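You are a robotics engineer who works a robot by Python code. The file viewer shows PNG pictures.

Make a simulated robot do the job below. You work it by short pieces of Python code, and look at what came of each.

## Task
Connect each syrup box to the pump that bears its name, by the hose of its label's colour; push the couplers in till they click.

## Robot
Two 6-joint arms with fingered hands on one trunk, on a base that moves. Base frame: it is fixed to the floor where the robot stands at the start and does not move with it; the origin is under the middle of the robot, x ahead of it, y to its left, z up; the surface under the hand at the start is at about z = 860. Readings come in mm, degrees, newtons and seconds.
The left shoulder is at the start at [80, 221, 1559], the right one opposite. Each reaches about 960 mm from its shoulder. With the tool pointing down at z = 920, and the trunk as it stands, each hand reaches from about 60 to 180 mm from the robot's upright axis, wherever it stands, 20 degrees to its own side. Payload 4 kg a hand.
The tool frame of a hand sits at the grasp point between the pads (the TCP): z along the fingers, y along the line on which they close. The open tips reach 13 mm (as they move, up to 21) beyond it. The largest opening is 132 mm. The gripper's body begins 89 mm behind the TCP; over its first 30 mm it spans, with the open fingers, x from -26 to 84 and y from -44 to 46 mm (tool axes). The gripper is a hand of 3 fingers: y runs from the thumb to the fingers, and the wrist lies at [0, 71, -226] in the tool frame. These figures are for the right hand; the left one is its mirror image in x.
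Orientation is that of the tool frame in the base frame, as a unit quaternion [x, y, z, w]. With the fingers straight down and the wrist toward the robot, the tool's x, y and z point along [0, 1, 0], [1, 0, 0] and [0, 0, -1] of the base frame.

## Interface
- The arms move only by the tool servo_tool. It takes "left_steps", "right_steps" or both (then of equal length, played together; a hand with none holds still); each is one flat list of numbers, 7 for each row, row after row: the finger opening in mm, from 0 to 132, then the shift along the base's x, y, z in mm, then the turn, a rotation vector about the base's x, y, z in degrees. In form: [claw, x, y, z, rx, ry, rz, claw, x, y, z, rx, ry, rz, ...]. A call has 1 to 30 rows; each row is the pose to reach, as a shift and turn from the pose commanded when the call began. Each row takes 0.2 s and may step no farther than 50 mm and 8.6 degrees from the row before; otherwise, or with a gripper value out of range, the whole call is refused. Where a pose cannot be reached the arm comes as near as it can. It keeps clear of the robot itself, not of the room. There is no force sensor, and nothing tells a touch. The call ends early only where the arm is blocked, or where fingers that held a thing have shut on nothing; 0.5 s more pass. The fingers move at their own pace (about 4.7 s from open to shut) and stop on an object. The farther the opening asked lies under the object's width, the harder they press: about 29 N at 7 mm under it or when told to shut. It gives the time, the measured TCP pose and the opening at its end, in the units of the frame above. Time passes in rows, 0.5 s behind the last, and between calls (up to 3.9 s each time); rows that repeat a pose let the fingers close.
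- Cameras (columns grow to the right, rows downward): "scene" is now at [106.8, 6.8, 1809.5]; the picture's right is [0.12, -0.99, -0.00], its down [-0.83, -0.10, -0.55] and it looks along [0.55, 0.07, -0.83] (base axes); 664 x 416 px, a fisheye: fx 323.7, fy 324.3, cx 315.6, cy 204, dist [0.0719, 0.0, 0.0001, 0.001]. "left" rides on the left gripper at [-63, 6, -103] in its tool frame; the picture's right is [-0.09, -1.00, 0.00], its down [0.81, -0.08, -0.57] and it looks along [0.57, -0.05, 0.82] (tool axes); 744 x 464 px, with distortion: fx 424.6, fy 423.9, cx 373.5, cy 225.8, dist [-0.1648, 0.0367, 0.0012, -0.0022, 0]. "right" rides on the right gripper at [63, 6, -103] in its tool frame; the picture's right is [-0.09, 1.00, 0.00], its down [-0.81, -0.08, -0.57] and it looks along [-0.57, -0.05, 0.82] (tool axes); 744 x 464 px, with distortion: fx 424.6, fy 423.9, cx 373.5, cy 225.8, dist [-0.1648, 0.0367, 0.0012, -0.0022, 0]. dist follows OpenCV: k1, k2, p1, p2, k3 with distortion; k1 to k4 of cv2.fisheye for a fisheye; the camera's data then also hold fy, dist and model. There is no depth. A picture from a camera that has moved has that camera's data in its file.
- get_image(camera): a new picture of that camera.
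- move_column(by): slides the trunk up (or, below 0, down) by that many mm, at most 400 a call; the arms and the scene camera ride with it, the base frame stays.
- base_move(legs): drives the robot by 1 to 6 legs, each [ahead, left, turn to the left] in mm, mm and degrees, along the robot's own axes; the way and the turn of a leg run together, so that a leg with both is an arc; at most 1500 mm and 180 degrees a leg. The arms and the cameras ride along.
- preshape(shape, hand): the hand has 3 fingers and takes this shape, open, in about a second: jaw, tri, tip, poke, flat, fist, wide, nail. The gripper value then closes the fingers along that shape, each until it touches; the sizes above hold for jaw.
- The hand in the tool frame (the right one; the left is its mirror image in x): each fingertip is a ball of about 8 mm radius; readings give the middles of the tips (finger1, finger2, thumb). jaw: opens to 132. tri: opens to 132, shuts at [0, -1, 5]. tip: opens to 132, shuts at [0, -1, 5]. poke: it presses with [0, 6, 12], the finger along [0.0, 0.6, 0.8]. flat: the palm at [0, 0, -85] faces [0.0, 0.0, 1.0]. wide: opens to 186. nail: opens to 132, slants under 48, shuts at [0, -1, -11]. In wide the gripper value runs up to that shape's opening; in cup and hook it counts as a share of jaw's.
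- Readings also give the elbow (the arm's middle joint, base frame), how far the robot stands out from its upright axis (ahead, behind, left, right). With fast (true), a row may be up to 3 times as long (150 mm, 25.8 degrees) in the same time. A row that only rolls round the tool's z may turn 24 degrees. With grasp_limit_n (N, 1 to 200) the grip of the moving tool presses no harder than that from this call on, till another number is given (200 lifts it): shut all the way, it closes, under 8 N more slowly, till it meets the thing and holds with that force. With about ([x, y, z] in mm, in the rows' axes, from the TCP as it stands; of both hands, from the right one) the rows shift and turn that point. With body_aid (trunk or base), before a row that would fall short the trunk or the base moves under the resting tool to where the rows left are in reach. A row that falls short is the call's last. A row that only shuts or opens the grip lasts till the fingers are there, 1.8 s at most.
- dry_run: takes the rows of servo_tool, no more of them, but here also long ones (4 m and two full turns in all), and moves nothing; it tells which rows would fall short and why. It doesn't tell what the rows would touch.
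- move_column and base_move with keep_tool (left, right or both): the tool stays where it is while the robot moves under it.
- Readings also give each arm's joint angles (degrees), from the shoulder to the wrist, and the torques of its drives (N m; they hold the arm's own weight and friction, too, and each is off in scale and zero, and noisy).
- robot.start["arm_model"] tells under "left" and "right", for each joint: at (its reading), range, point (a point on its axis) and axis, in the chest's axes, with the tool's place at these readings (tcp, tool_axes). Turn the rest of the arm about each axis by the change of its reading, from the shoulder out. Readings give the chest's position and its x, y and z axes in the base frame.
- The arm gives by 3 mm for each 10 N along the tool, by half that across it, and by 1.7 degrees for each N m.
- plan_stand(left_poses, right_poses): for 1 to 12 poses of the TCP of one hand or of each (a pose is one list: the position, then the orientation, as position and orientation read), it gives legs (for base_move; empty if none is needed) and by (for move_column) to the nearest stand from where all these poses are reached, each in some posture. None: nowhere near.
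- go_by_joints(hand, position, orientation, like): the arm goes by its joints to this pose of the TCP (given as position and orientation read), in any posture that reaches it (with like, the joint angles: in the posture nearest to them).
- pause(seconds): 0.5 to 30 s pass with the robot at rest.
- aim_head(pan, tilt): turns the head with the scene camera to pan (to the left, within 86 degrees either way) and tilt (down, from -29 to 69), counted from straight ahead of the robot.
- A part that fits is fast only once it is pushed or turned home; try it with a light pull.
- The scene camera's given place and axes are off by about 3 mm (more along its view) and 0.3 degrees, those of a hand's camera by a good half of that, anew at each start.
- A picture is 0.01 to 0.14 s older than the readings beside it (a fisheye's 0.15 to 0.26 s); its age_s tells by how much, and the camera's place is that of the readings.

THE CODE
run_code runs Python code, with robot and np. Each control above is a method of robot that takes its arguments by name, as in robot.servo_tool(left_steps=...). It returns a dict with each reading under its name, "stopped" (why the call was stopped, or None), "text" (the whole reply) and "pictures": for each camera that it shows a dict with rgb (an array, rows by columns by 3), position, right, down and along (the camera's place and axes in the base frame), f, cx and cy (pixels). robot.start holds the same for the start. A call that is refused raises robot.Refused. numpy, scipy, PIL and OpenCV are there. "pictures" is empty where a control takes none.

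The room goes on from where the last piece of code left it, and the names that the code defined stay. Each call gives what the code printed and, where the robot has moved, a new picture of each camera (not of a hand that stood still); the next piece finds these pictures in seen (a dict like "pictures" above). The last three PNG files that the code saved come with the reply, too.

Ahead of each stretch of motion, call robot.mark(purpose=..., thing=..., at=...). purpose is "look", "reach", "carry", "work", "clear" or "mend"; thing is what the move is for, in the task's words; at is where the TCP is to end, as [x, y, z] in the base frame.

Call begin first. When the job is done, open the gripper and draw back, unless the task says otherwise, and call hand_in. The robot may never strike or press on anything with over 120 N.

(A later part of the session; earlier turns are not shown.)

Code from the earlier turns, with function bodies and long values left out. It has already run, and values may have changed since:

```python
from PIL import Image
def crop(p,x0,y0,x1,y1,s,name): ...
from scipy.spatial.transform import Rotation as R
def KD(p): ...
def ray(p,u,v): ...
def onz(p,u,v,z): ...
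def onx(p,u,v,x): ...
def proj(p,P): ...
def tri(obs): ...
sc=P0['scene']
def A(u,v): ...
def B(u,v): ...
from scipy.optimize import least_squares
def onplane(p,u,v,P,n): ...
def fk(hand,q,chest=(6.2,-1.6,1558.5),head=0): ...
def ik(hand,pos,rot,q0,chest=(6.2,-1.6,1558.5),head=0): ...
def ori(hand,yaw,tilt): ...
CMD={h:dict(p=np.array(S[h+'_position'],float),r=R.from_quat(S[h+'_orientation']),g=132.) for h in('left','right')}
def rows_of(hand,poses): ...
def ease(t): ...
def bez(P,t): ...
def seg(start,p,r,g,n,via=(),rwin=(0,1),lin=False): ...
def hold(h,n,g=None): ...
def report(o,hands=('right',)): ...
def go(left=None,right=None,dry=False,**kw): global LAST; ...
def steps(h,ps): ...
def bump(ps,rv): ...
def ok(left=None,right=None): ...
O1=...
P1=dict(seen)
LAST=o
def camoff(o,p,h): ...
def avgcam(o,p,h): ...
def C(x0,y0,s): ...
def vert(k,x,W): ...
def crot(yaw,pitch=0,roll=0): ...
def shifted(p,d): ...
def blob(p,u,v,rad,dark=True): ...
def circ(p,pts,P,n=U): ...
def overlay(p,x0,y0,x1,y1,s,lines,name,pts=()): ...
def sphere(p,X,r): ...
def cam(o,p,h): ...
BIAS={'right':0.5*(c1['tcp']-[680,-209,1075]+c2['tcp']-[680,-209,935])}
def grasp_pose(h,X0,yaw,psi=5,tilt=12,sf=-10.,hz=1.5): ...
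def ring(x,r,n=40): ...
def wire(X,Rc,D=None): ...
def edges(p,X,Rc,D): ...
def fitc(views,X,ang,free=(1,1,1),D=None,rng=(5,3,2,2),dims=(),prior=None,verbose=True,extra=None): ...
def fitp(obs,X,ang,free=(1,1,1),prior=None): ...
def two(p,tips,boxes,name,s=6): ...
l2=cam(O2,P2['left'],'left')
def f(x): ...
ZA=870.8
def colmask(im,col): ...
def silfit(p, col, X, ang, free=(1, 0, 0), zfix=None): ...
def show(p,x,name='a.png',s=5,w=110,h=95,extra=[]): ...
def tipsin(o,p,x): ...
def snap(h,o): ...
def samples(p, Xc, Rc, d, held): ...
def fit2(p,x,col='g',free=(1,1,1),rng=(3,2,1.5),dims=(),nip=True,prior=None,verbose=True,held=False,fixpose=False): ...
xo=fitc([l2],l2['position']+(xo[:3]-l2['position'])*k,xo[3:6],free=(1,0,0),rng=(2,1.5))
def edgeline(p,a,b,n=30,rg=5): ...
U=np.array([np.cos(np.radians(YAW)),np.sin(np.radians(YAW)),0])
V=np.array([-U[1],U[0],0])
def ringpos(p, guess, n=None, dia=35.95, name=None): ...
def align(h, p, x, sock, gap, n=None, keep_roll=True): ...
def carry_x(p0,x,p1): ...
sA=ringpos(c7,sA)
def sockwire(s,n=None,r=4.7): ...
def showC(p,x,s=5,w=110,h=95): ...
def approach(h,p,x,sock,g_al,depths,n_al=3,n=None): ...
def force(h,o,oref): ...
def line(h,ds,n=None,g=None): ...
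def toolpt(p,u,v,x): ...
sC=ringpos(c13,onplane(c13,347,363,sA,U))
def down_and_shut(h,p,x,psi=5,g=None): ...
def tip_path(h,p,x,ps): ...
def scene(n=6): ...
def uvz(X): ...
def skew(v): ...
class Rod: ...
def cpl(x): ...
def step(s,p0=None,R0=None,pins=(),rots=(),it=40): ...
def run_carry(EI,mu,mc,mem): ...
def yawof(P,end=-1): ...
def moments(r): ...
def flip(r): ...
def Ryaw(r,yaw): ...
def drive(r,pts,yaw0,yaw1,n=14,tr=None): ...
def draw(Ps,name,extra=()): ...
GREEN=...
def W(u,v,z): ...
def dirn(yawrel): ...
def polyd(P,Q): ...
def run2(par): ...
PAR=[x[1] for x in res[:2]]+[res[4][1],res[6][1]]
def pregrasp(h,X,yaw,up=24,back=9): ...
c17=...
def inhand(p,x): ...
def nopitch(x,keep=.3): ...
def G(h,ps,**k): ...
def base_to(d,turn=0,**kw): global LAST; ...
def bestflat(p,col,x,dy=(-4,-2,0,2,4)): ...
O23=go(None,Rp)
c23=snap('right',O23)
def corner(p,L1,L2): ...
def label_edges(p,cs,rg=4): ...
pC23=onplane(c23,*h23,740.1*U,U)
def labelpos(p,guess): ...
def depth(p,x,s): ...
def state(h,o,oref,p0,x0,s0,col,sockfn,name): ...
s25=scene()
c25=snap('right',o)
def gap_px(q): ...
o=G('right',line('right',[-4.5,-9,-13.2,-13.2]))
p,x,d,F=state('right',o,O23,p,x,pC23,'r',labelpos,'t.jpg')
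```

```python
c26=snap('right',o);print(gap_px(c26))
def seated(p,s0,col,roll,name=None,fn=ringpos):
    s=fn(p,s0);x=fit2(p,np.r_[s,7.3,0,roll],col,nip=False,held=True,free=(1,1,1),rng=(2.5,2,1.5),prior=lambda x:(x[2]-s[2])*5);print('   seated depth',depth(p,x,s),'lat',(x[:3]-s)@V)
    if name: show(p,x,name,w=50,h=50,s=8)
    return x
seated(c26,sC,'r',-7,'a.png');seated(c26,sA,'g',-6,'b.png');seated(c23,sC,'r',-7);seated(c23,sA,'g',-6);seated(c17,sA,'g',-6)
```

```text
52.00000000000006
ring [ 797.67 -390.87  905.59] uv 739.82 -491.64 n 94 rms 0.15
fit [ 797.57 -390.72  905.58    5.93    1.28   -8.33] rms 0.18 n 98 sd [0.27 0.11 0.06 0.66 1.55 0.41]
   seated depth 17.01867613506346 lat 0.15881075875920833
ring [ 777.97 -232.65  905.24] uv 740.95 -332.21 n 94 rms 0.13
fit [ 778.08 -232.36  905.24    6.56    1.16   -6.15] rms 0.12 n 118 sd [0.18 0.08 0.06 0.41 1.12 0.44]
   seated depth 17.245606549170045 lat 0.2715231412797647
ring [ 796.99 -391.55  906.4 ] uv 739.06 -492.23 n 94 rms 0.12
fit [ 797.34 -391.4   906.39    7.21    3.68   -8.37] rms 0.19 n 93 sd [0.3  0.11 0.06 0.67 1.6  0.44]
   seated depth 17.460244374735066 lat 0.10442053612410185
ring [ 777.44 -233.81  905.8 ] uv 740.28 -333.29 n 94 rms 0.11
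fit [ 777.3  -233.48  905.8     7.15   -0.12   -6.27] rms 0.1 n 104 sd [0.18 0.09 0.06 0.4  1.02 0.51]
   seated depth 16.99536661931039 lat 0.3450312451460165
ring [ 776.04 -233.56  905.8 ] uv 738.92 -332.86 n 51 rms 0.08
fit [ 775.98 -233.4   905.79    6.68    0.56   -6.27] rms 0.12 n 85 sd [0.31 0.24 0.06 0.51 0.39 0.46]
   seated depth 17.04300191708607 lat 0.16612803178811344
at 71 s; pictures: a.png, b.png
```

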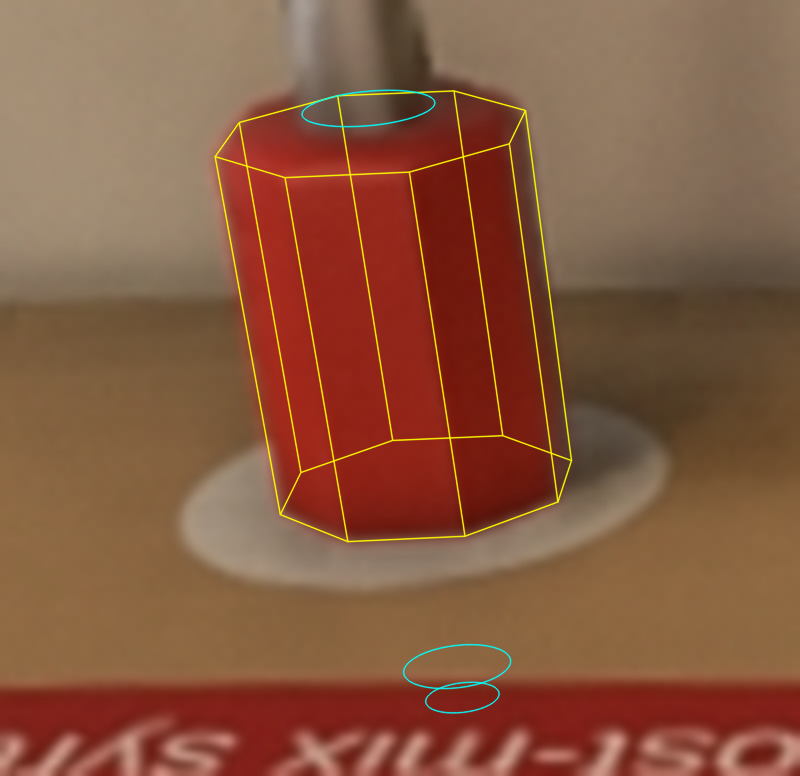

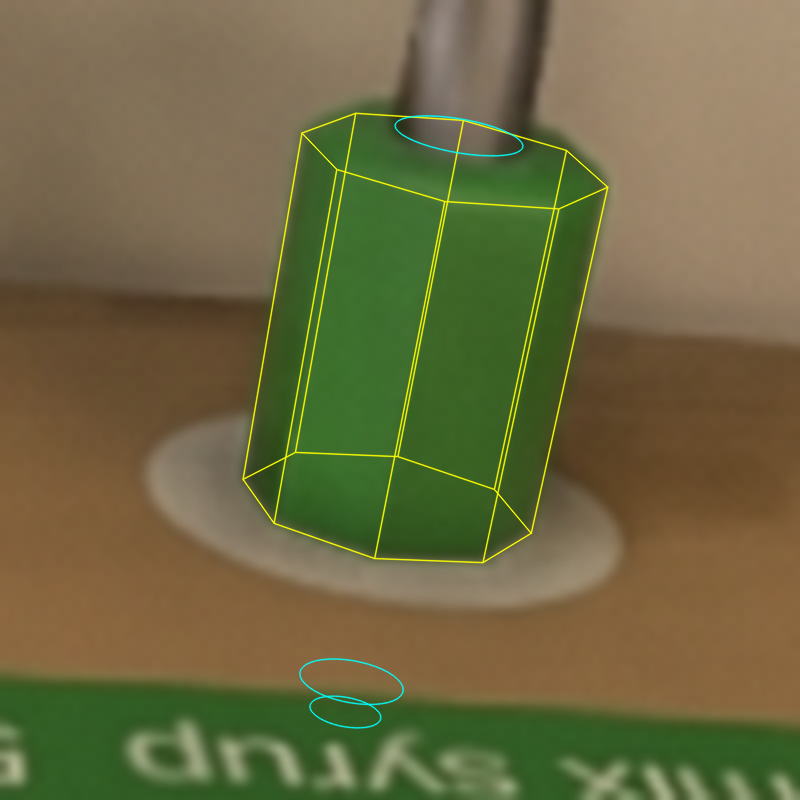

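```python
a=C(160,170,9);sp=P1['scene']
Q=np.array([onz(sp,*a(*uv),871) for uv in[(112,548),(125,503),(152,418),(178,352),(205,290),(245,232),(272,190),(345,158),(425,141),(510,152),(590,158),(670,155),(755,164),(840,172),(882,215),(911,265),(915,335),(905,410),(888,468),(870,558),(863,602)]])
Q[2:-2]=[onz(sp,*proj(sp,q)[0],867) for q in Q[2:-2]]
a=C(95,150,9);Q2=np.array([onz(s25,*a(*uv),871) for uv in[(132,588),(152,543),(195,455),(884,643),(892,598)]])
print(Q[[0,1,2,-3,-2,-1]],Q2,xo,np.linalg.norm(np.diff(Q[2:-2],axis=0),axis=1).sum())
offo=xo[:3]-Q[-2];offo[2]=0;offo2=xo[:3]-Q2[-1];offo2[2]=0
print('o1',Q[1]+offo,Q2[1]+offo2,np.degrees(np.arctan2(*(Q[0]-Q[2])[[1,0]])),np.degrees(np.arctan2(*(Q2[0]-Q2[2])[[1,0]])),'o2 yaw',np.degrees(np.arctan2(*(Q[-1]-Q[-3])[[1,0]])))
xo1=np.r_[0.5*(Q[1]+offo+Q2[1]+offo2),187,0,0]
H=uvz(Q[3:-3]+offo);H[:,2]=870.8
ORA=np.vstack([cpl(xo1),H,cpl(xo)[::-1]]);print(ORA[[0,-1]])
print('cloth tip',uvz(onz(sp,*C(160,170,9)(875,128),865)),'tray',[uvz(onz(s25,*uv,885)).round() for uv in[(329,169),(331,265),(234,264)]])
def two_drive(r,pl,pr,yl,yr,n=20,tr=None):
    P=r.nodes()[0];a0,b0=P[0].copy(),P[-1].copy()
    for t in list(np.linspace(0,1,n+1)[1:])+[1]:
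        P=r.step(bez([a0,*pl],t),R.from_euler('z',yl[0]+(yl[1]-yl[0])*t,degrees=True),pins=[(r.n,bez([b0,*pr],t))],rots=[(r.n-1,R.from_euler('z',yr[0]+(yr[1]-yr[0])*t,degrees=True))],it=30)
        if tr is not None: tr.append(P)
    return P
Ps=[]
for i,par in enumerate(PAR[:3]):
    r=Rod(ORA,*par[:3]);r.mem=par[3];r.step();tr=[]
    two_drive(r,[[640,490,1000]],[[630,180,1000]],(0,0),(0,0),8,tr)
    two_drive(r,[[640,490,1180]],[[640,170,1180]],(0,-90),(0,90),15,tr);Pm=tr[-1]
    two_drive(r,[[660,490,1200]],[[660,170,1200]],(-90,-179),(90,184),15,tr);Pe=tr[-1];print(moments(r),[t[:,2].min().round() for t in tr[::3]])
    Ps+=[(tr[8]-[0,800,0],(0,0,255)),(Pm-[0,800,0],(0,200,200)),(Pe-[0,800,0],(255,160,0))]
    two_drive(r,[[660,-450,1200]],[[660,-770,1200]],(-179,-179),(184,184),15)
    P=two_drive(r,[[740,-492,1055]],[[680,-770,960]],(-179,-179),(184,184),15);print(moments(r));Ps.append((P,(160,160,160)))
    P=two_drive(r,[[740,-492,1055]],[[740,-652,906]],(-179,-179),(184,184),15);print(moments(r));Ps.append((P,(150,60,0)))
draw(Ps+[(GREEN,(0,160,0))],'a.png')
```

```text
[[558.69 566.12 871.  ]
 [578.73 567.77 871.  ]
 [619.82 572.46 867.  ]
 [635.58 268.61 867.  ]
 [594.59 266.11 871.  ]
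 [576.19 264.8  871.  ]] [[561.85 568.55 871.  ]
 [581.1  569.19 871.  ]
 [619.88 569.05 871.  ]
 [578.77 265.28 871.  ]
 [595.96 268.07 871.  ]] [593.56 259.9  870.07 183.35  -0.     0.06] 516.0858948870283
o1 [577.7  561.55 871.  ] [578.7  561.01 871.  ] -174.08245792581656 -179.5041941165229 o2 yaw -176.32904306459739
[[646.52 481.01 870.8 ]
 [622.4  180.2  870.8 ]]
cloth tip [828.23 203.22 865.  ] tray [array([ 785., -222.,  885.]), array([ 463., -215.,  885.]), array([467.,  41., 885.])]
(array([  1., -18.,  13.]), array([ -3., -17., -12.])) [np.float64(863.0), np.float64(863.0), np.float64(865.0), np.float64(883.0), np.float64(902.0), np.float64(921.0), np.float64(942.0), np.float64(969.0), np.float64(992.0), np.float64(1000.0), np.float64(1013.0), np.float64(1027.0), np.float64(1041.0), np.float64(1055.0)]
(array([  1., -19.,   9.]), array([ -5., -14., -14.]))
(array([  4., -17.,   4.]), array([-5., -7., -6.]))
(array([  1., -19.,  15.]), array([ -3., -18., -14.])) [np.float64(863.0), np.float64(863.0), np.float64(868.0), np.float64(890.0), np.float64(908.0), np.float64(926.0), np.float64(945.0), np.float64(971.0), np.float64(994.0), np.float64(1005.0), np.float64(1020.0), np.float64(1035.0), np.float64(1049.0), np.float64(1063.0)]
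(array([  1., -21.,  10.]), array([ -5., -16., -16.]))
(array([  6., -19.,   6.]), array([-7., -9., -7.]))
(array([  1., -19.,  15.]), array([ -4., -17., -13.])) [np.float64(863.0), np.float64(863.0), np.float64(866.0), np.float64(888.0), np.float64(907.0), np.float64(925.0), np.float64(945.0), np.float64(971.0), np.float64(994.0), np.float64(1004.0), np.float64(1018.0), np.float64(1033.0), np.float64(1047.0), np.float64(1061.0)]
(array([  1., -20.,  10.]), array([ -6., -15., -16.]))
(array([  6., -18.,   6.]), array([-7., -9., -6.]))
at 71 s; pictures: a.png
```

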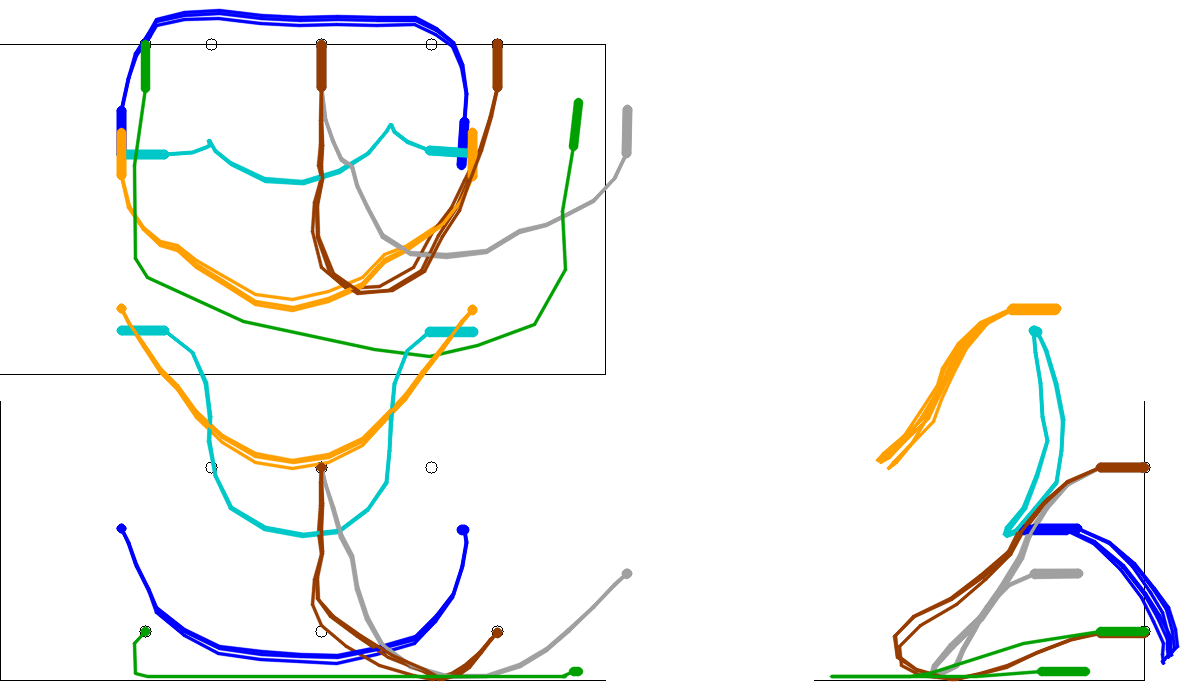

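```python
BIAS['left']=l2['tcp']-np.array([590,200,960.]);print(BIAS)
BIAS['left']=np.array([-3.0,1.3,3.0])
c=CMD['right'];p0=c['p']+3.5*U
Rp=[(p0,c['r'],34)]*2+[(p0-4*U+[0,0,8],c['r'],34),(p0-14*U+[0,0,20],c['r'],34)]
Rp+=seg(Rp[-1],p0-70*U+[0,0,28],c['r'],34,4)
assert ok(None,Rp)
robot.mark(purpose='clear',thing='red hose coupler',at=Rp[-1][0].tolist())
O27=go(None,Rp);c27=snap('right',O27)
seated(c27,pC23,'r',-4,'a.png',labelpos)
```

```text
{'right': array([-1.3,  1.3,  2.3]), 'left': array([-3.03,  0.86,  3.3 ])}
R (np.float64(17.58928118201546), np.float64(0.0))
t 72.7 stopped None chest [49.8, -160.4, 1419.2] base [43.6, -161.9, -0.2]
right pos [694.5, -304.4, 1087.2] err uvz [1.19 5.51 2.63] rot err [-0.   -0.21 -0.25] grip 34.8
   tips [[12.2, 25.0, 5.1], [-12.5, 25.1, 5.3], [0.3, -25.8, 4.2]] 
   q [-14.9, 33.5, 0.0, 95.2, -44.0, -112.0, -110.3] tau [0.61, 16.33, 0.19, 7.32, -0.28, 0.14, 0.04]
label [ 740.52 -391.53 1056.32] n [24 24 24 24] rms 0.17
fit [ 785.67 -291.35 1056.33    7.5     1.39   -2.53] rms 0.12 n 115 sd [0.15 0.05 0.06 0.2  0.4  0.43]
   seated depth 17.5646155100123 lat 0.13094123992495554
at 73 s; pictures: scene, right, a.png
```

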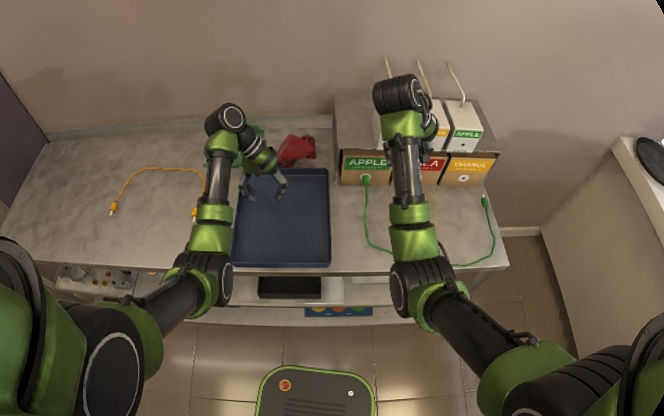

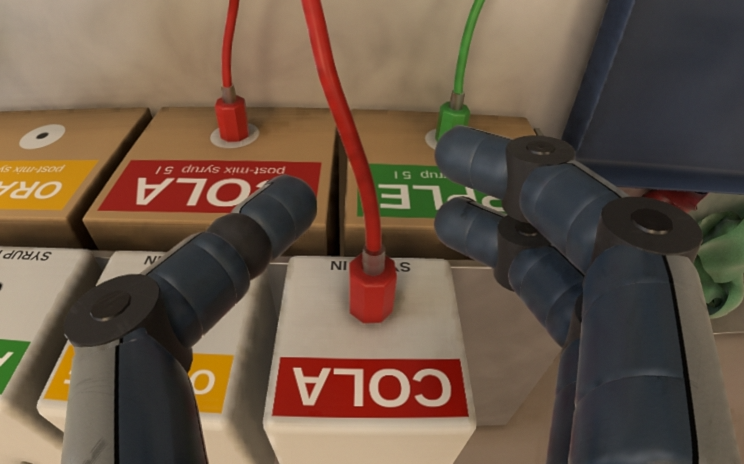

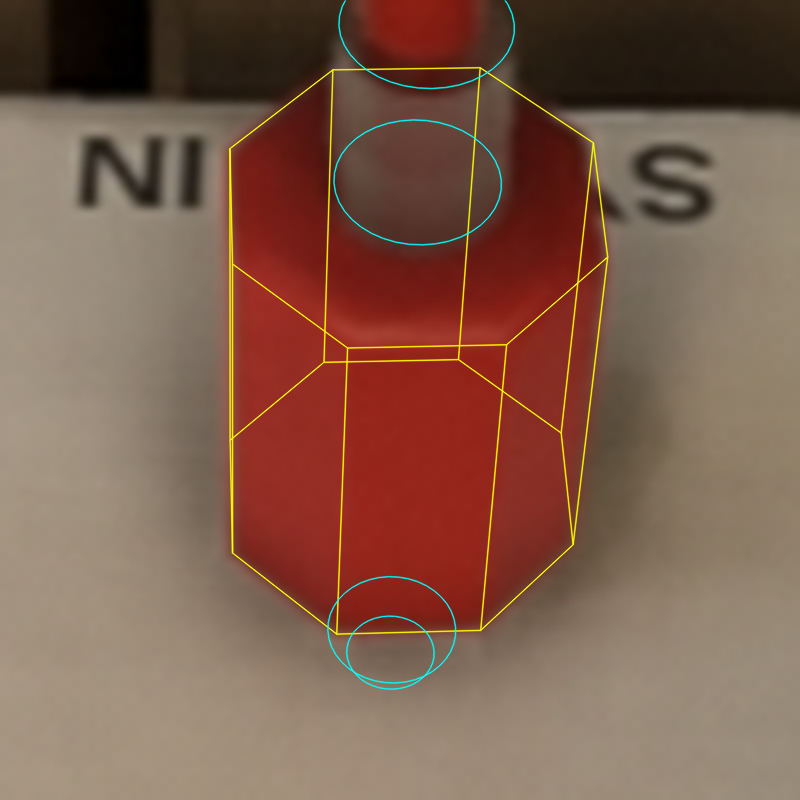

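```python
l1=cam(O1,P1['left'],'left');b_=onz(l1,55,205,0);print('bin',b_)
assert np.hypot(b_[0]+21,b_[1]-330)>650
def base_to(d,turn=0,**kw):
    global LAST
    b0=np.array(LAST['robot x, y, heading']);dl=R.from_euler('z',-b0[2]-turn/2,degrees=True).apply(d)
    o=robot.base_move(legs=[[float(dl[0]),float(dl[1]),float(turn)]],**kw);LAST=o;b1=np.array(o['robot x, y, heading'])
    dR=R.from_euler('z',b1[2]-b0[2],degrees=True)
    for h in CMD:
        CMD[h]['p']=np.r_[b1[:2],0]+dR.apply(CMD[h]['p']-np.r_[b0[:2],0]);CMD[h]['r']=dR*CMD[h]['r']
    report(o,('left','right'));return o
robot.mark(purpose='reach',thing='orange hose couplers',at=[614,261,875])
O28=base_to(496*V,7.7);l28=snap('left',O28);print(uvz(np.r_[O28['robot x, y, heading'][:2],0]),uvz(O28['left_position']),uvz(O28['right_position']))
```

```text
bin [-625.82 1386.4     0.  ]
t 76.2 stopped None chest [-15.9, 330.7, 1419.1] base [-15.8, 327.3, 8.1]
left pos [533.5, 609.7, 961.7] err uvz [-8.31  2.2   1.7 ] rot err [-0.01  0.15 -0.23] grip 49.0
   tips [[-11.5, 31.1, 4.4], [12.3, 31.3, 5.2], [-0.1, -35.0, 4.2]] 
   q [5.7, 27.4, 0.0, 82.9, 44.2, -113.9, 109.1] tau [0.72, 16.95, 1.71, 7.29, 0.33, -0.07, 0.26]
right pos [641.5, 274.7, 1086.8] err uvz [-7.64  1.08  2.23] rot err [-0.16 -0.11 -0.53] grip 34.8
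   tips [[12.2, 25.0, 5.1], [-12.5, 25.1, 5.3], [0.3, -25.8, 4.2]] 
   q [-14.9, 33.5, 0.0, 95.2, -44.0, -112.1, -110.3] tau [1.16, 16.99, 0.02, 6.74, -0.2, 0.28, 0.17]
[ 27.06 326.56   0.  ] [608.52 534.85 961.7 ] [ 671.87  188.62 1086.8 ]
at 76 s; pictures: scene, right, left
```

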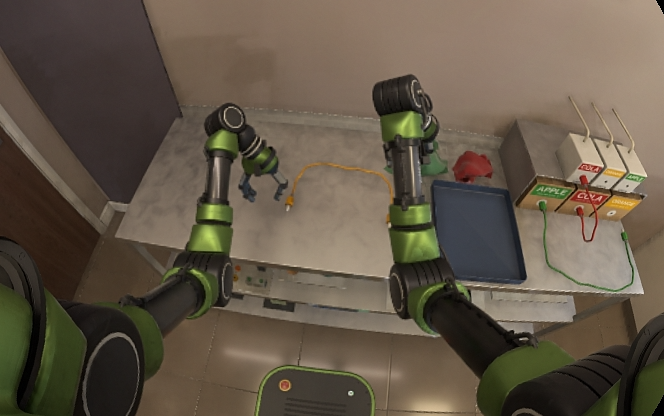

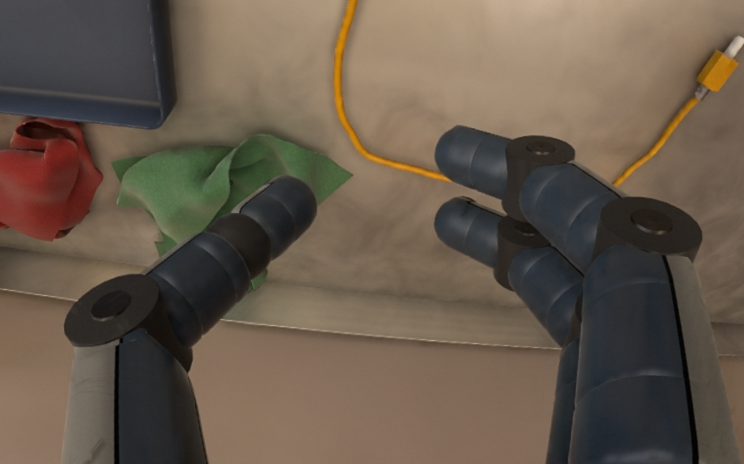

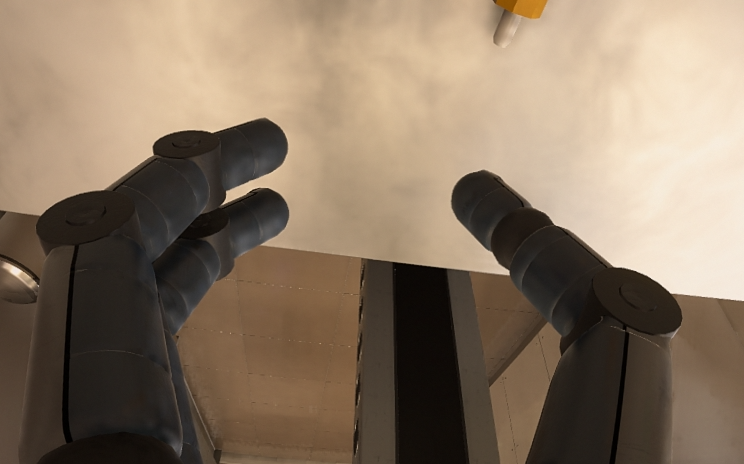

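```python
c28=snap('right',O28)
def resync(ps):
    for p in ps: h=p['hand'];print(h,'shift',uvz(p['tcp']-BIAS[h]-CMD[h]['p']));CMD[h]['p']=p['tcp']-BIAS[h];CMD[h]['r']=p['rot']
resync([l28,c28])
print('o1 tip',onz(l28,501,43,ZA),onz(c28,739,39,ZA),tri([(l28,501,43),(c28,739,39)]),xo1[:3]+crot(187).apply([17,0,0]))
print('o1 ferrule',onz(c28,697,97,ZA))
print('cloth tip',uvz(onz(c28,352,174,863)))
x=silfit(c28,'o',xo1[:3],[186,0,0],zfix=ZA);x=fit2(c28,x,'o',free=(1,0,0),prior=lambda x:(x[2]-ZA)*3);show(c28,x,'a.png',w=50,h=50,s=8);xo1=x
x=silfit(l28,'o',xo1[:3],xo1[3:6],zfix=ZA,free=(0,0,0));x=fit2(l28,x,'o',free=(1,0,0),prior=lambda x:(x[2]-ZA)*3);overlay(l28,460,0,570,70,8,wire(x[:3],crot(*x[3:6])),'b.png');xo1L=x
def chest(): return np.array(LAST['chest position']),LAST['robot x, y, heading'][2]
def jpath(h,ps,show_=True):
    q=LAST[h+'_joint angles'];out=[]
    for p,r,g in ps: q,e=ik(h,p,r,q,*chest());out.append(np.r_[q[[0,1,3,4,5,6]],e])
    out=np.array(out)
    if show_: print(h,'\n',out[::3].round(),out[-1].round(),'min q5',out[:,4].min().round(1),'max e',out[:,6].max().round(1))
    return out
gpL,preL,grL=pregrasp('left',xo1L[:3],xo1[3]);gpR,preR,grR=pregrasp('right',np.r_[xo[:2],ZA],xo[3],up=30,back=12)
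def turnpath(h,p1,yaw0,yaw1,tilt0,tilt1,g,n,lean,via=(),rwin=(0,1),r_end=None):
    c=CMD[h];out=[];e0=(c['r']*ori(h,yaw0,tilt0).inv()).as_rotvec();e1=np.zeros(3) if r_end is None else (r_end*ori(h,yaw1,tilt1).inv()).as_rotvec()
    for i in range(1,n+1):
        t=i/n;k=np.clip((t-rwin[0])/(rwin[1]-rwin[0]),0,1);k=.65*k+.35*(3*k*k-2*k**3)
        r=R.from_rotvec(-V*np.radians(lean)*np.sin(np.pi*k)**1.3)*R.from_rotvec(e0*(1-k)+e1*k)*ori(h,yaw0+(yaw1-yaw0)*k,tilt0+(tilt1-tilt0)*k)
        out.append((bez([c['p'],*via,p1],ease(t)),r,g))
    return out
def yaw_of(h,r): f=r.apply([-1 if h=='right' else 1,0,0]);return np.degrees(np.arctan2(f[1],f[0]))
y0=yaw_of('right',CMD['right']['r']);print(y0)
for lean in(25,35):
    Rp=turnpath('right',preR,y0,xo[3]+5-360,8,8,34,30,lean,via=[preR+[20,0,70]]);jpath('right',Rp);print(steps('right',Rp))
Lp=hold('left',14,34)+seg(CMD['left'],preL,grL,34,16,via=[preL+[0,0,50]]);jpath('left',Lp)
```

```text
left shift [-6.06  0.09 -1.37]
right shift [-5.92 -0.01 -1.15]
o1 tip [561.1  559.03 870.8 ] [563.7  558.23 870.8 ] (array([562.42, 558.85, 870.68]), [1.32, 1.32]) [561.33 559.21 871.  ]
o1 ferrule [618.35 561.69 870.8 ]
cloth tip [830.94 199.87 863.  ]
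fit [578.53 559.88 870.79 182.92  -0.     0.  ] rms 0.24 n 89 sd [0.12 0.12 0.1  0.28 0.01 0.01]
fit [577.3  560.59 870.76 183.6   -0.     0.  ] rms 0.19 n 64 sd [0.04 0.06 0.12 0.2  0.01 0.01]
in coupler frame: front [-11.   -18.46   0.68] thumb [-19.84  18.46   0.  ] rear [-34.68 -16.38  -2.66]
in coupler frame: front [-11.    18.46   0.68] thumb [-19.84 -18.46   0.  ] rear [-34.68  16.38  -2.66]
23.047293939752787
right 
 [[ -14.   34.   93.  -45. -112. -106.    0.]
 [ -15.   32.   91.  -48. -115.  -90.   11.]
 [ -15.   29.   90.  -45. -115.  -67.   36.]
 [ -14.   26.   88.  -36. -115.  -41.   57.]
 [ -12.   25.   85.  -22. -115.  -13.   65.]
 [ -10.   26.   80.   -5. -115.   13.   61.]
 [  -7.   30.   73.   12. -115.   36.   48.]
 [  -4.   33.   68.   26. -115.   57.   23.]
 [  -1.   34.   65.   35. -113.   75.    0.]
 [   1.   35.   61.   40. -106.   90.    0.]] [   1.   34.   62.   41. -101.   98.    0.] min q5 -115.0 max e 65.0
(np.float64(8.253366124248956), np.float64(7.626162494179946))
right 
 [[ -14.   34.   93.  -45. -112. -106.    0.]
 [ -15.   31.   93.  -48. -115.  -88.    5.]
 [ -16.   27.   94.  -46. -115.  -65.   22.]
 [ -15.   23.   95.  -37. -115.  -37.   32.]
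 [ -13.   21.   94.  -23. -115.  -11.   31.]
 [ -11.   21.   92.   -6. -115.   13.   26.]
 [  -7.   24.   86.   10. -115.   35.   21.]
 [  -4.   28.   78.   25. -115.   56.    9.]
 [  -1.   32.   69.   35. -112.   74.    0.]
 [   1.   34.   62.   40. -105.   90.    0.]] [   1.   34.   62.   41. -101.   98.    0.] min q5 -115.0 max e 32.2
(np.float64(8.253366124248956), np.float64(7.794238255269861))
left 
 [[   5.   28.   80.   44. -112.  109.    0.]
 [   5.   28.   80.   44. -112.  109.    0.]
 [   5.   28.   80.   44. -112.  109.    0.]
 [   5.   28.   80.   44. -112.  109.    0.]
 [   5.   28.   80.   44. -112.  109.    0.]
 [   4.   30.   77.   43. -111.  107.    0.]
 [   2.   33.   70.   42. -109.  104.    0.]
 [   0.   37.   61.   41. -106.   99.    0.]
 [  -1.   40.   53.   40. -103.   94.    0.]
 [  -2.   42.   47.   39. -101.   89.    0.]] [  -2.   43.   45.   39. -100.   87.    0.] min q5 -112.4 max e 0.0
at 76 s; pictures: a.png, b.png
```

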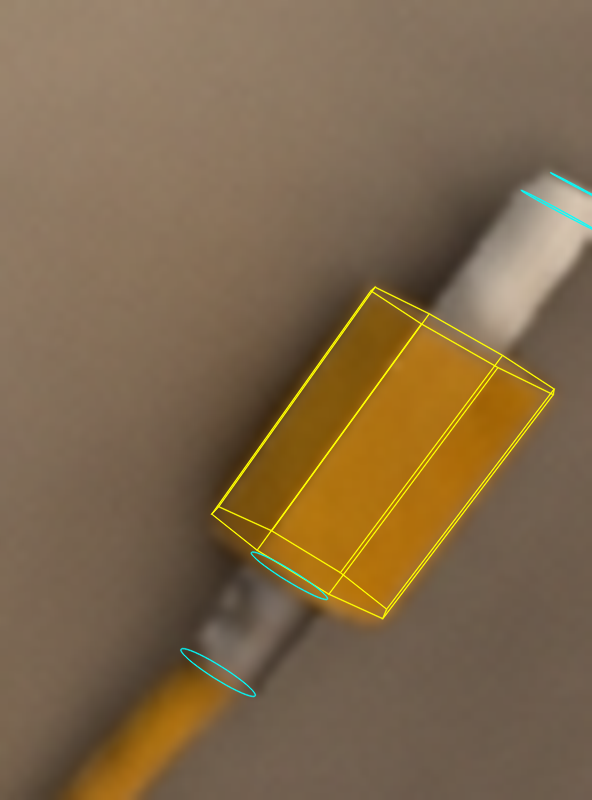

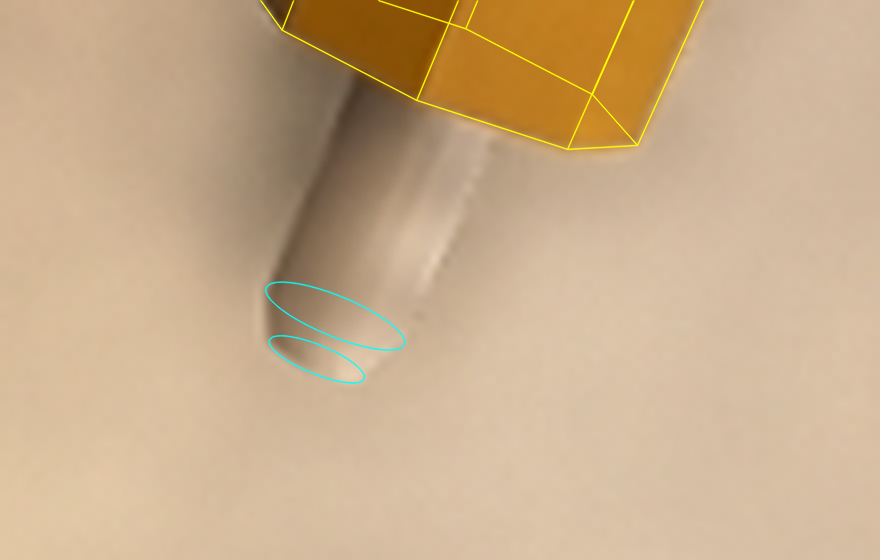

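```python
def wristpath(h,p1,r1,q1guess,g,n,via=(),rwin=(0,1),dip=0):
    c=CMD[h];ch=chest();qa,e=ik(h,c['p'],c['r'],LAST[h+'_joint angles'],*ch);qb,e2=ik(h,p1,r1,q1guess,*ch);print(h,qa,qb,round(e,2),round(e2,2));out=[];q=qa.copy()
    for i in range(1,n+1):
        t=i/n;k=np.clip((t-rwin[0])/(rwin[1]-rwin[0]),0,1);k=.65*k+.35*(3*k*k-2*k**3);p=bez([c['p'],*via,p1],ease(t))
        q[4:]=qa[4:]+(qb[4:]-qa[4:])*k;q[5]=max(q[5]-dip*np.sin(np.pi*k),min(-112,qa[5],qb[5]))
        def f(x): qq=q.copy();qq[[0,1,3]]=x;return fk(h,qq,*ch)[0]-p
        q[[0,1,3]]=least_squares(f,q[[0,1,3]]).x;out.append((p,fk(h,q,*ch)[1] if i<n else r1,g))
    return out
Rp=wristpath('right',preR,grR,[0,34,0,62,41,-101,98],34,29,via=[preR+[10,0,70]],dip=6);J=jpath('right',Rp)
print([round(np.degrees(np.arccos(-r.apply([0,0,1])[2]))) for p,r,g in Rp]);print([round((p+r.apply([84,0,-103]))[2]) for p,r,g in Rp])
print('elbow z',min(fk('right',np.insert(j[:6],2,0),*chest())[2][3][2] for j in J))
Lp=hold('left',15,34)+seg(CMD['left'],preL,grL,34,14,via=[preL+[0,0,50]])
assert ok(Lp,Rp)
O29=go(Lp,Rp);l29=snap('left',O29);c29=snap('right',O29)
x=silfit(l29,'o',xo1L[:3],xo1L[3:6],zfix=ZA);xL29=fit2(l29,x,'o');show(l29,xL29,'a.png',s=4)
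x=silfit(c29,'o',xo[:3],xo[3:6],zfix=ZA);xR29=fit2(c29,x,'o');show(c29,xR29,'b.png',s=4)
```

```text
right [ -14.15   33.72    0.     93.69  -43.68 -110.96 -109.89] [   1.11   34.12    0.     61.52   40.75 -101.29   97.82] 0.0 0.0
right 
 [[ -13.   32.   96.  -42. -111. -105.    0.]
 [ -11.   27.  101.  -35. -112.  -87.    0.]
 [  -9.   22.  105.  -26. -112.  -67.    0.]
 [  -7.   18.  105.  -17. -112.  -43.    0.]
 [  -6.   15.  104.   -7. -112.  -19.    0.]
 [  -6.   15.  101.    4. -111.    7.    0.]
 [  -5.   16.   96.   14. -109.   31.    0.]
 [  -4.   19.   90.   23. -107.   55.    0.]
 [  -2.   24.   81.   32. -104.   75.    0.]
 [   0.   31.   68.   39. -102.   93.    0.]] [   1.   34.   62.   41. -101.   98.    0.] min q5 -112.0 max e 0.0
[13, 17, 20, 24, 28, 32, 35, 38, 40, 43, 44, 45, 46, 46, 45, 44, 43, 41, 38, 35, 32, 28, 24, 20, 15, 10, 5, 3, 8]
[1163, 1152, 1141, 1130, 1118, 1107, 1096, 1086, 1077, 1070, 1064, 1059, 1056, 1053, 1051, 1050, 1049, 1048, 1047, 1046, 1044, 1042, 1039, 1034, 1029, 1022, 1013, 1004, 993]
elbow z 1066.9383507261969
L (np.float64(11.754707744966435), np.float64(1.3285940784724566))
R (np.float64(8.547848486255315), np.float64(8.087480089086364))
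right hand would fall short: row 27 (row 27: joint 5 at its end (1 is at the shoulder); short by 2.0 mm and 330.0 degrees; another posture of the arm reaches the last pose; with body_aid the robot looks for a place from which the rows are in reach)
left fingertips at the last pose, as now bent (base frame): [[621.0, 593.0, 893.0], [597.0, 594.0, 896.0], [606.0, 528.0, 896.0]]
right fingertips at the last pose, as now bent (base frame): [[642.0, 238.0, 899.0], [618.0, 235.0, 902.0], [623.0, 287.0, 901.0]]
Traceback (most recent call last):
  File "code67", line 14, in <module>
    assert ok(Lp,Rp)
           ~~^^^^^^^
AssertionError
at 76 s; pictures: scene
```

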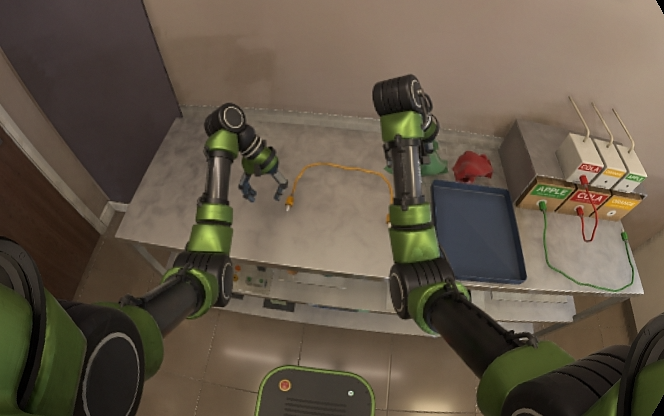

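```python
def rows_of(hand,poses):
    c=CMD[hand];out=[];prev=np.zeros(3)
    for p,r,g in poses:
        v=(r*c['r'].inv()).as_rotvec(degrees=True);n=np.linalg.norm(v)
        if n>1:
            w=v*(1-360/n)
            if np.linalg.norm(w-prev)<np.linalg.norm(v-prev): v=w
        prev=v;out+=[float(g),*map(float,np.array(p)-c['p']),*map(float,v)]
    return out
assert ok(Lp,Rp)
O29=go(Lp,Rp);l29=snap('left',O29);c29=snap('right',O29)
x=silfit(l29,'o',xo1L[:3],xo1L[3:6],zfix=ZA);xL29=fit2(l29,x,'o');show(l29,xL29,'a.png',s=4)
x=silfit(c29,'o',xo[:3],xo[3:6],zfix=ZA);xR29=fit2(c29,x,'o');show(c29,xR29,'b.png',s=4)
```

```text
L (np.float64(11.754707744966435), np.float64(1.3285940784724566))
R (np.float64(8.547848486255315), np.float64(8.087480089086364))
t 82.7 stopped None chest [-15.3, 327.1, 1418.2] base [-15.8, 327.3, 8.1]
left pos [608.7, 561.1, 899.7] err uvz [-2.51  0.63  3.98] rot err [-0.02  0.15  0.13] grip 34.8
   tips [[-11.3, 24.8, 4.8], [11.8, 25.0, 5.1], [-0.8, -26.8, 4.6]] 
   q [-1.2, 40.4, 0.0, 50.5, 39.3, -102.4, 88.9] tau [0.56, 20.18, 1.7, 7.28, 0.31, -0.25, 0.37]
right pos [627.1, 260.1, 905.2] err uvz [-1.76 -0.33  2.74] rot err [ 0.   -0.07 -0.19] grip 34.8
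   tips [[12.2, 25.0, 5.1], [-12.5, 25.1, 5.3], [0.3, -25.8, 4.2]] 
   q [0.4, 32.9, 0.0, 64.8, 40.9, -102.2, 99.5] tau [1.31, 17.72, 0.27, 7.19, 0.43, -0.05, 0.21]
fit [577.34 559.9  870.41 183.48  -0.48   0.11] rms 0.16 n 151 sd [0.21 0.03 0.2  0.1  0.16 0.32]
fit [592.74 261.27 870.14 183.42  -0.11   0.51] rms 0.13 n 136 sd [0.21 0.03 0.2  0.1  0.15 0.33]
at 83 s; pictures: scene, right, left, a.png, b.png
```

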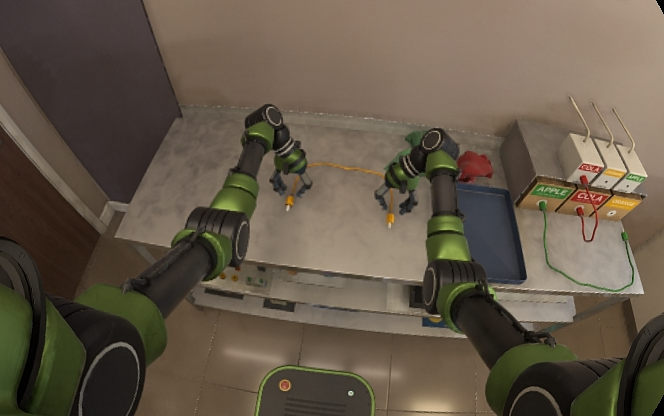

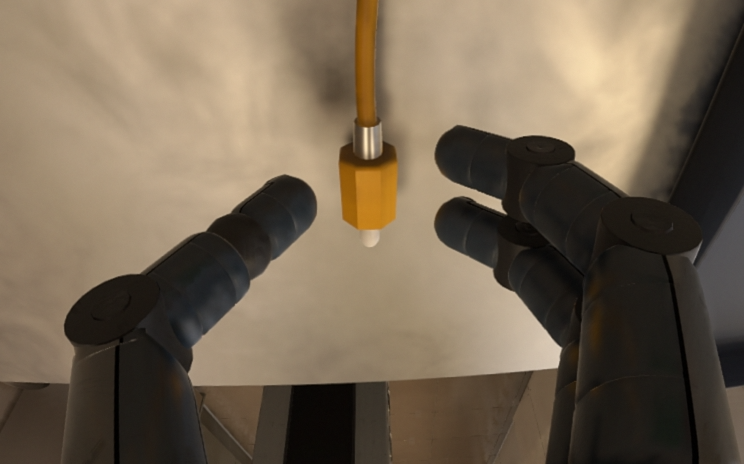

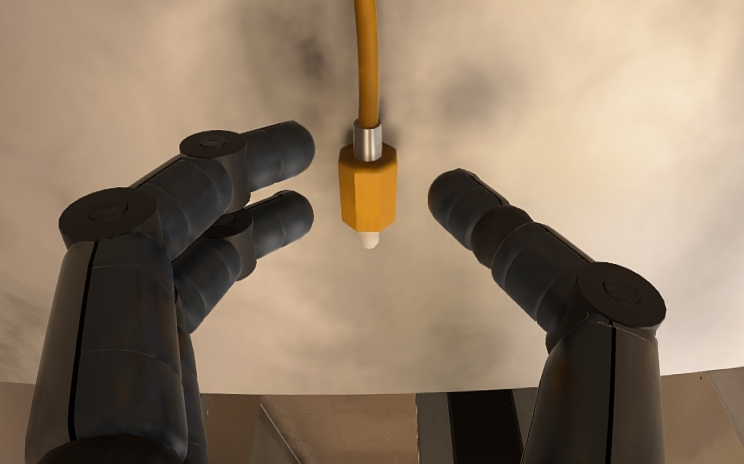

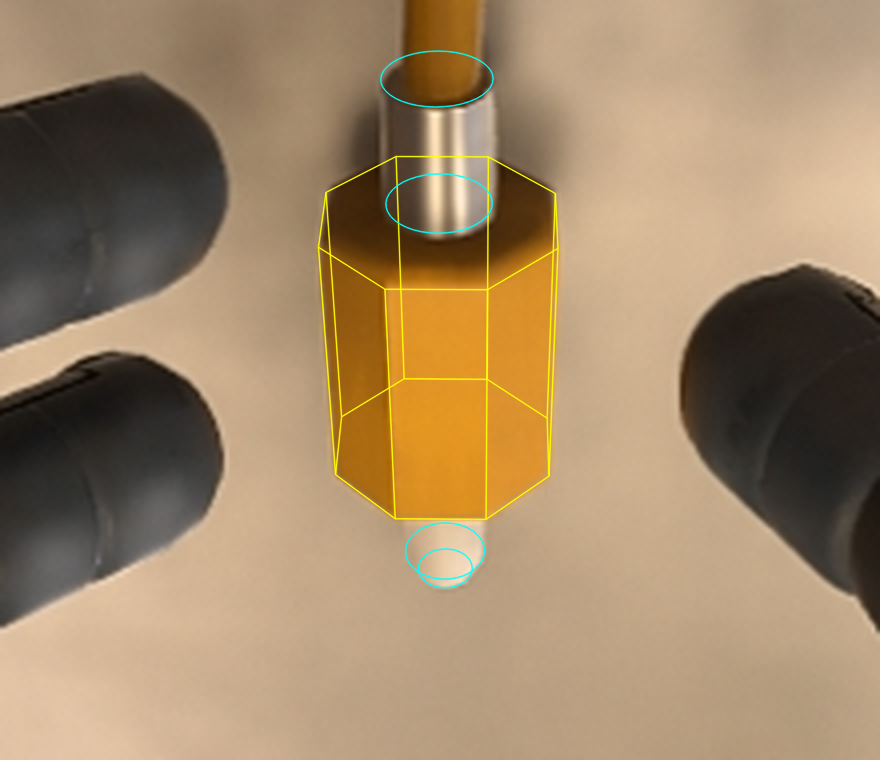

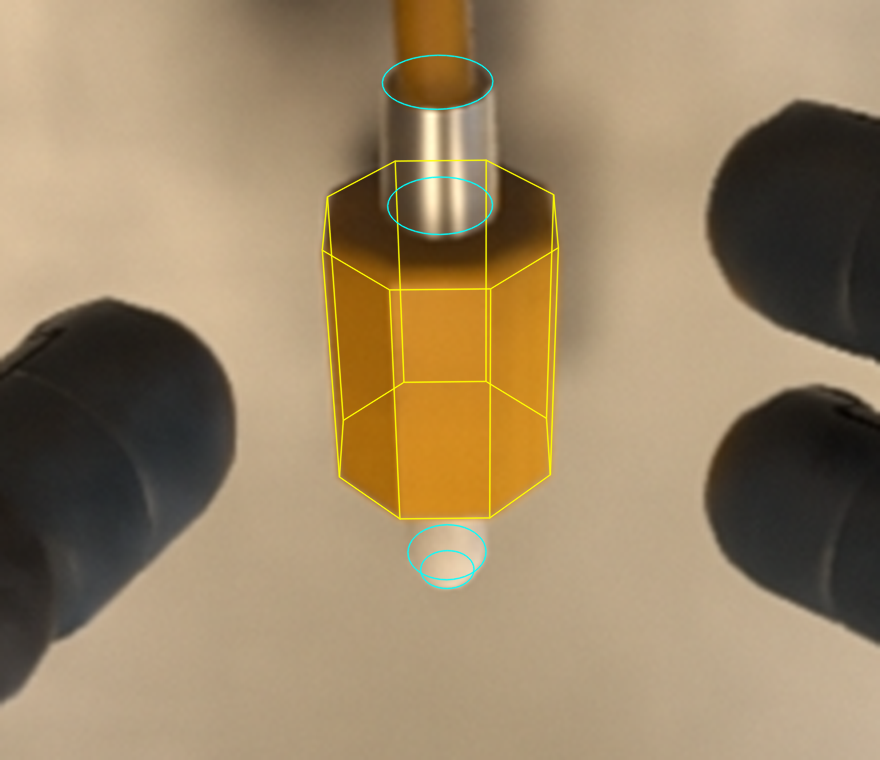

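```python
ZA=870.5
gL,Lp=down_and_shut('left',l29,xL29);gR,Rp=down_and_shut('right',c29,xR29)
assert ok(Lp,Rp)
O30=go(Lp,Rp);l30=snap('left',O30);c30=snap('right',O30)
def nominal(p):
    sg=1 if p['hand']=='right' else -1;X=p['tcp']+p['rot'].apply([-20.8*sg,-1.4,7.3]);ax=p['rot'].apply([-.975*sg,-.172,.137])
    return np.r_[X,np.degrees(np.arctan2(ax[1],ax[0])),np.degrees(np.arcsin(ax[2])),-4*sg]
xL30=fit2(l30,nominal(l30),'o',held=True,rng=(5,4,3,2,1.5));tipsin(O30,l30,xL30);show(l30,xL30,'a.png',s=4);print(inhand(l30,xL30))
xR30=fit2(c30,nominal(c30),'o',held=True,rng=(5,4,3,2,1.5));tipsin(O30,c30,xR30);show(c30,xR30,'b.png',s=4);print(inhand(c30,xR30))
```

```text
in coupler frame: front [-10.7  -18.46   0.48] thumb [-19.54  18.46  -0.2 ] rear [-34.38 -16.38  -2.86]
in coupler frame: front [-10.7   18.46   0.48] thumb [-19.54 -18.46  -0.2 ] rear [-34.38  16.38  -2.86]
L (np.float64(7.101125958525386), np.float64(0.1478662839547686))
R (np.float64(9.066252760757786), np.float64(0.018459490830292663))
t 86.2 stopped None chest [-16.1, 328.8, 1418.0] base [-15.8, 327.3, 8.1]
left pos [598.1, 561.7, 875.5] err uvz [-3.32  1.65  5.06] rot err [ 0.23 -0.21 -0.11] grip 16.6
   tips [[-12.1, 12.0, 3.7], [11.3, 16.1, 4.5], [0.0, -13.9, 2.4]] 
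   q [-1.1, 38.5, 0.0, 50.0, 38.8, -100.0, 87.3] tau [0.21, 17.02, 1.05, 6.37, 0.45, -0.29, 0.32]
right pos [613.3, 263.2, 874.6] err uvz [-2.74  1.76  3.1 ] rot err [-0.1  -0.19 -0.25] grip 17.7
   tips [[11.9, 15.5, 3.7], [-12.6, 16.3, 5.5], [0.0, -13.2, 2.4]] 
   q [0.2, 30.6, 0.0, 63.4, 40.4, -99.3, 97.2] tau [1.1, 15.46, 0.21, 7.2, 0.44, -0.14, 0.14]
fit [ 575.75  560.69  870.13 -176.85   -1.28    3.97] rms 0.21 n 138 sd [0.26 0.03 0.22 0.13 0.13 0.3 ]
  tip [-35.43 -10.5   -1.07]
  tip [-12.62 -16.51   1.84]
  tip [-21.57  14.34   2.06]
(array([22.08, -1.41,  8.04]), array([-4.78,  9.03]))
fit [593.95 260.13 871.88 179.62  -0.22  -4.9 ] rms 0.22 n 157 sd [0.32 0.04 0.27 0.1  0.12 0.22]
  tip [-33.84  11.22  -2.79]
  tip [-9.72 15.66 -1.15]
  tip [-18.1  -15.44   0.11]
(array([-19.98,  -0.62,   5.36]), array([-8.55,  7.94]))
at 87 s; pictures: scene, right, left, a.png, b.png
```

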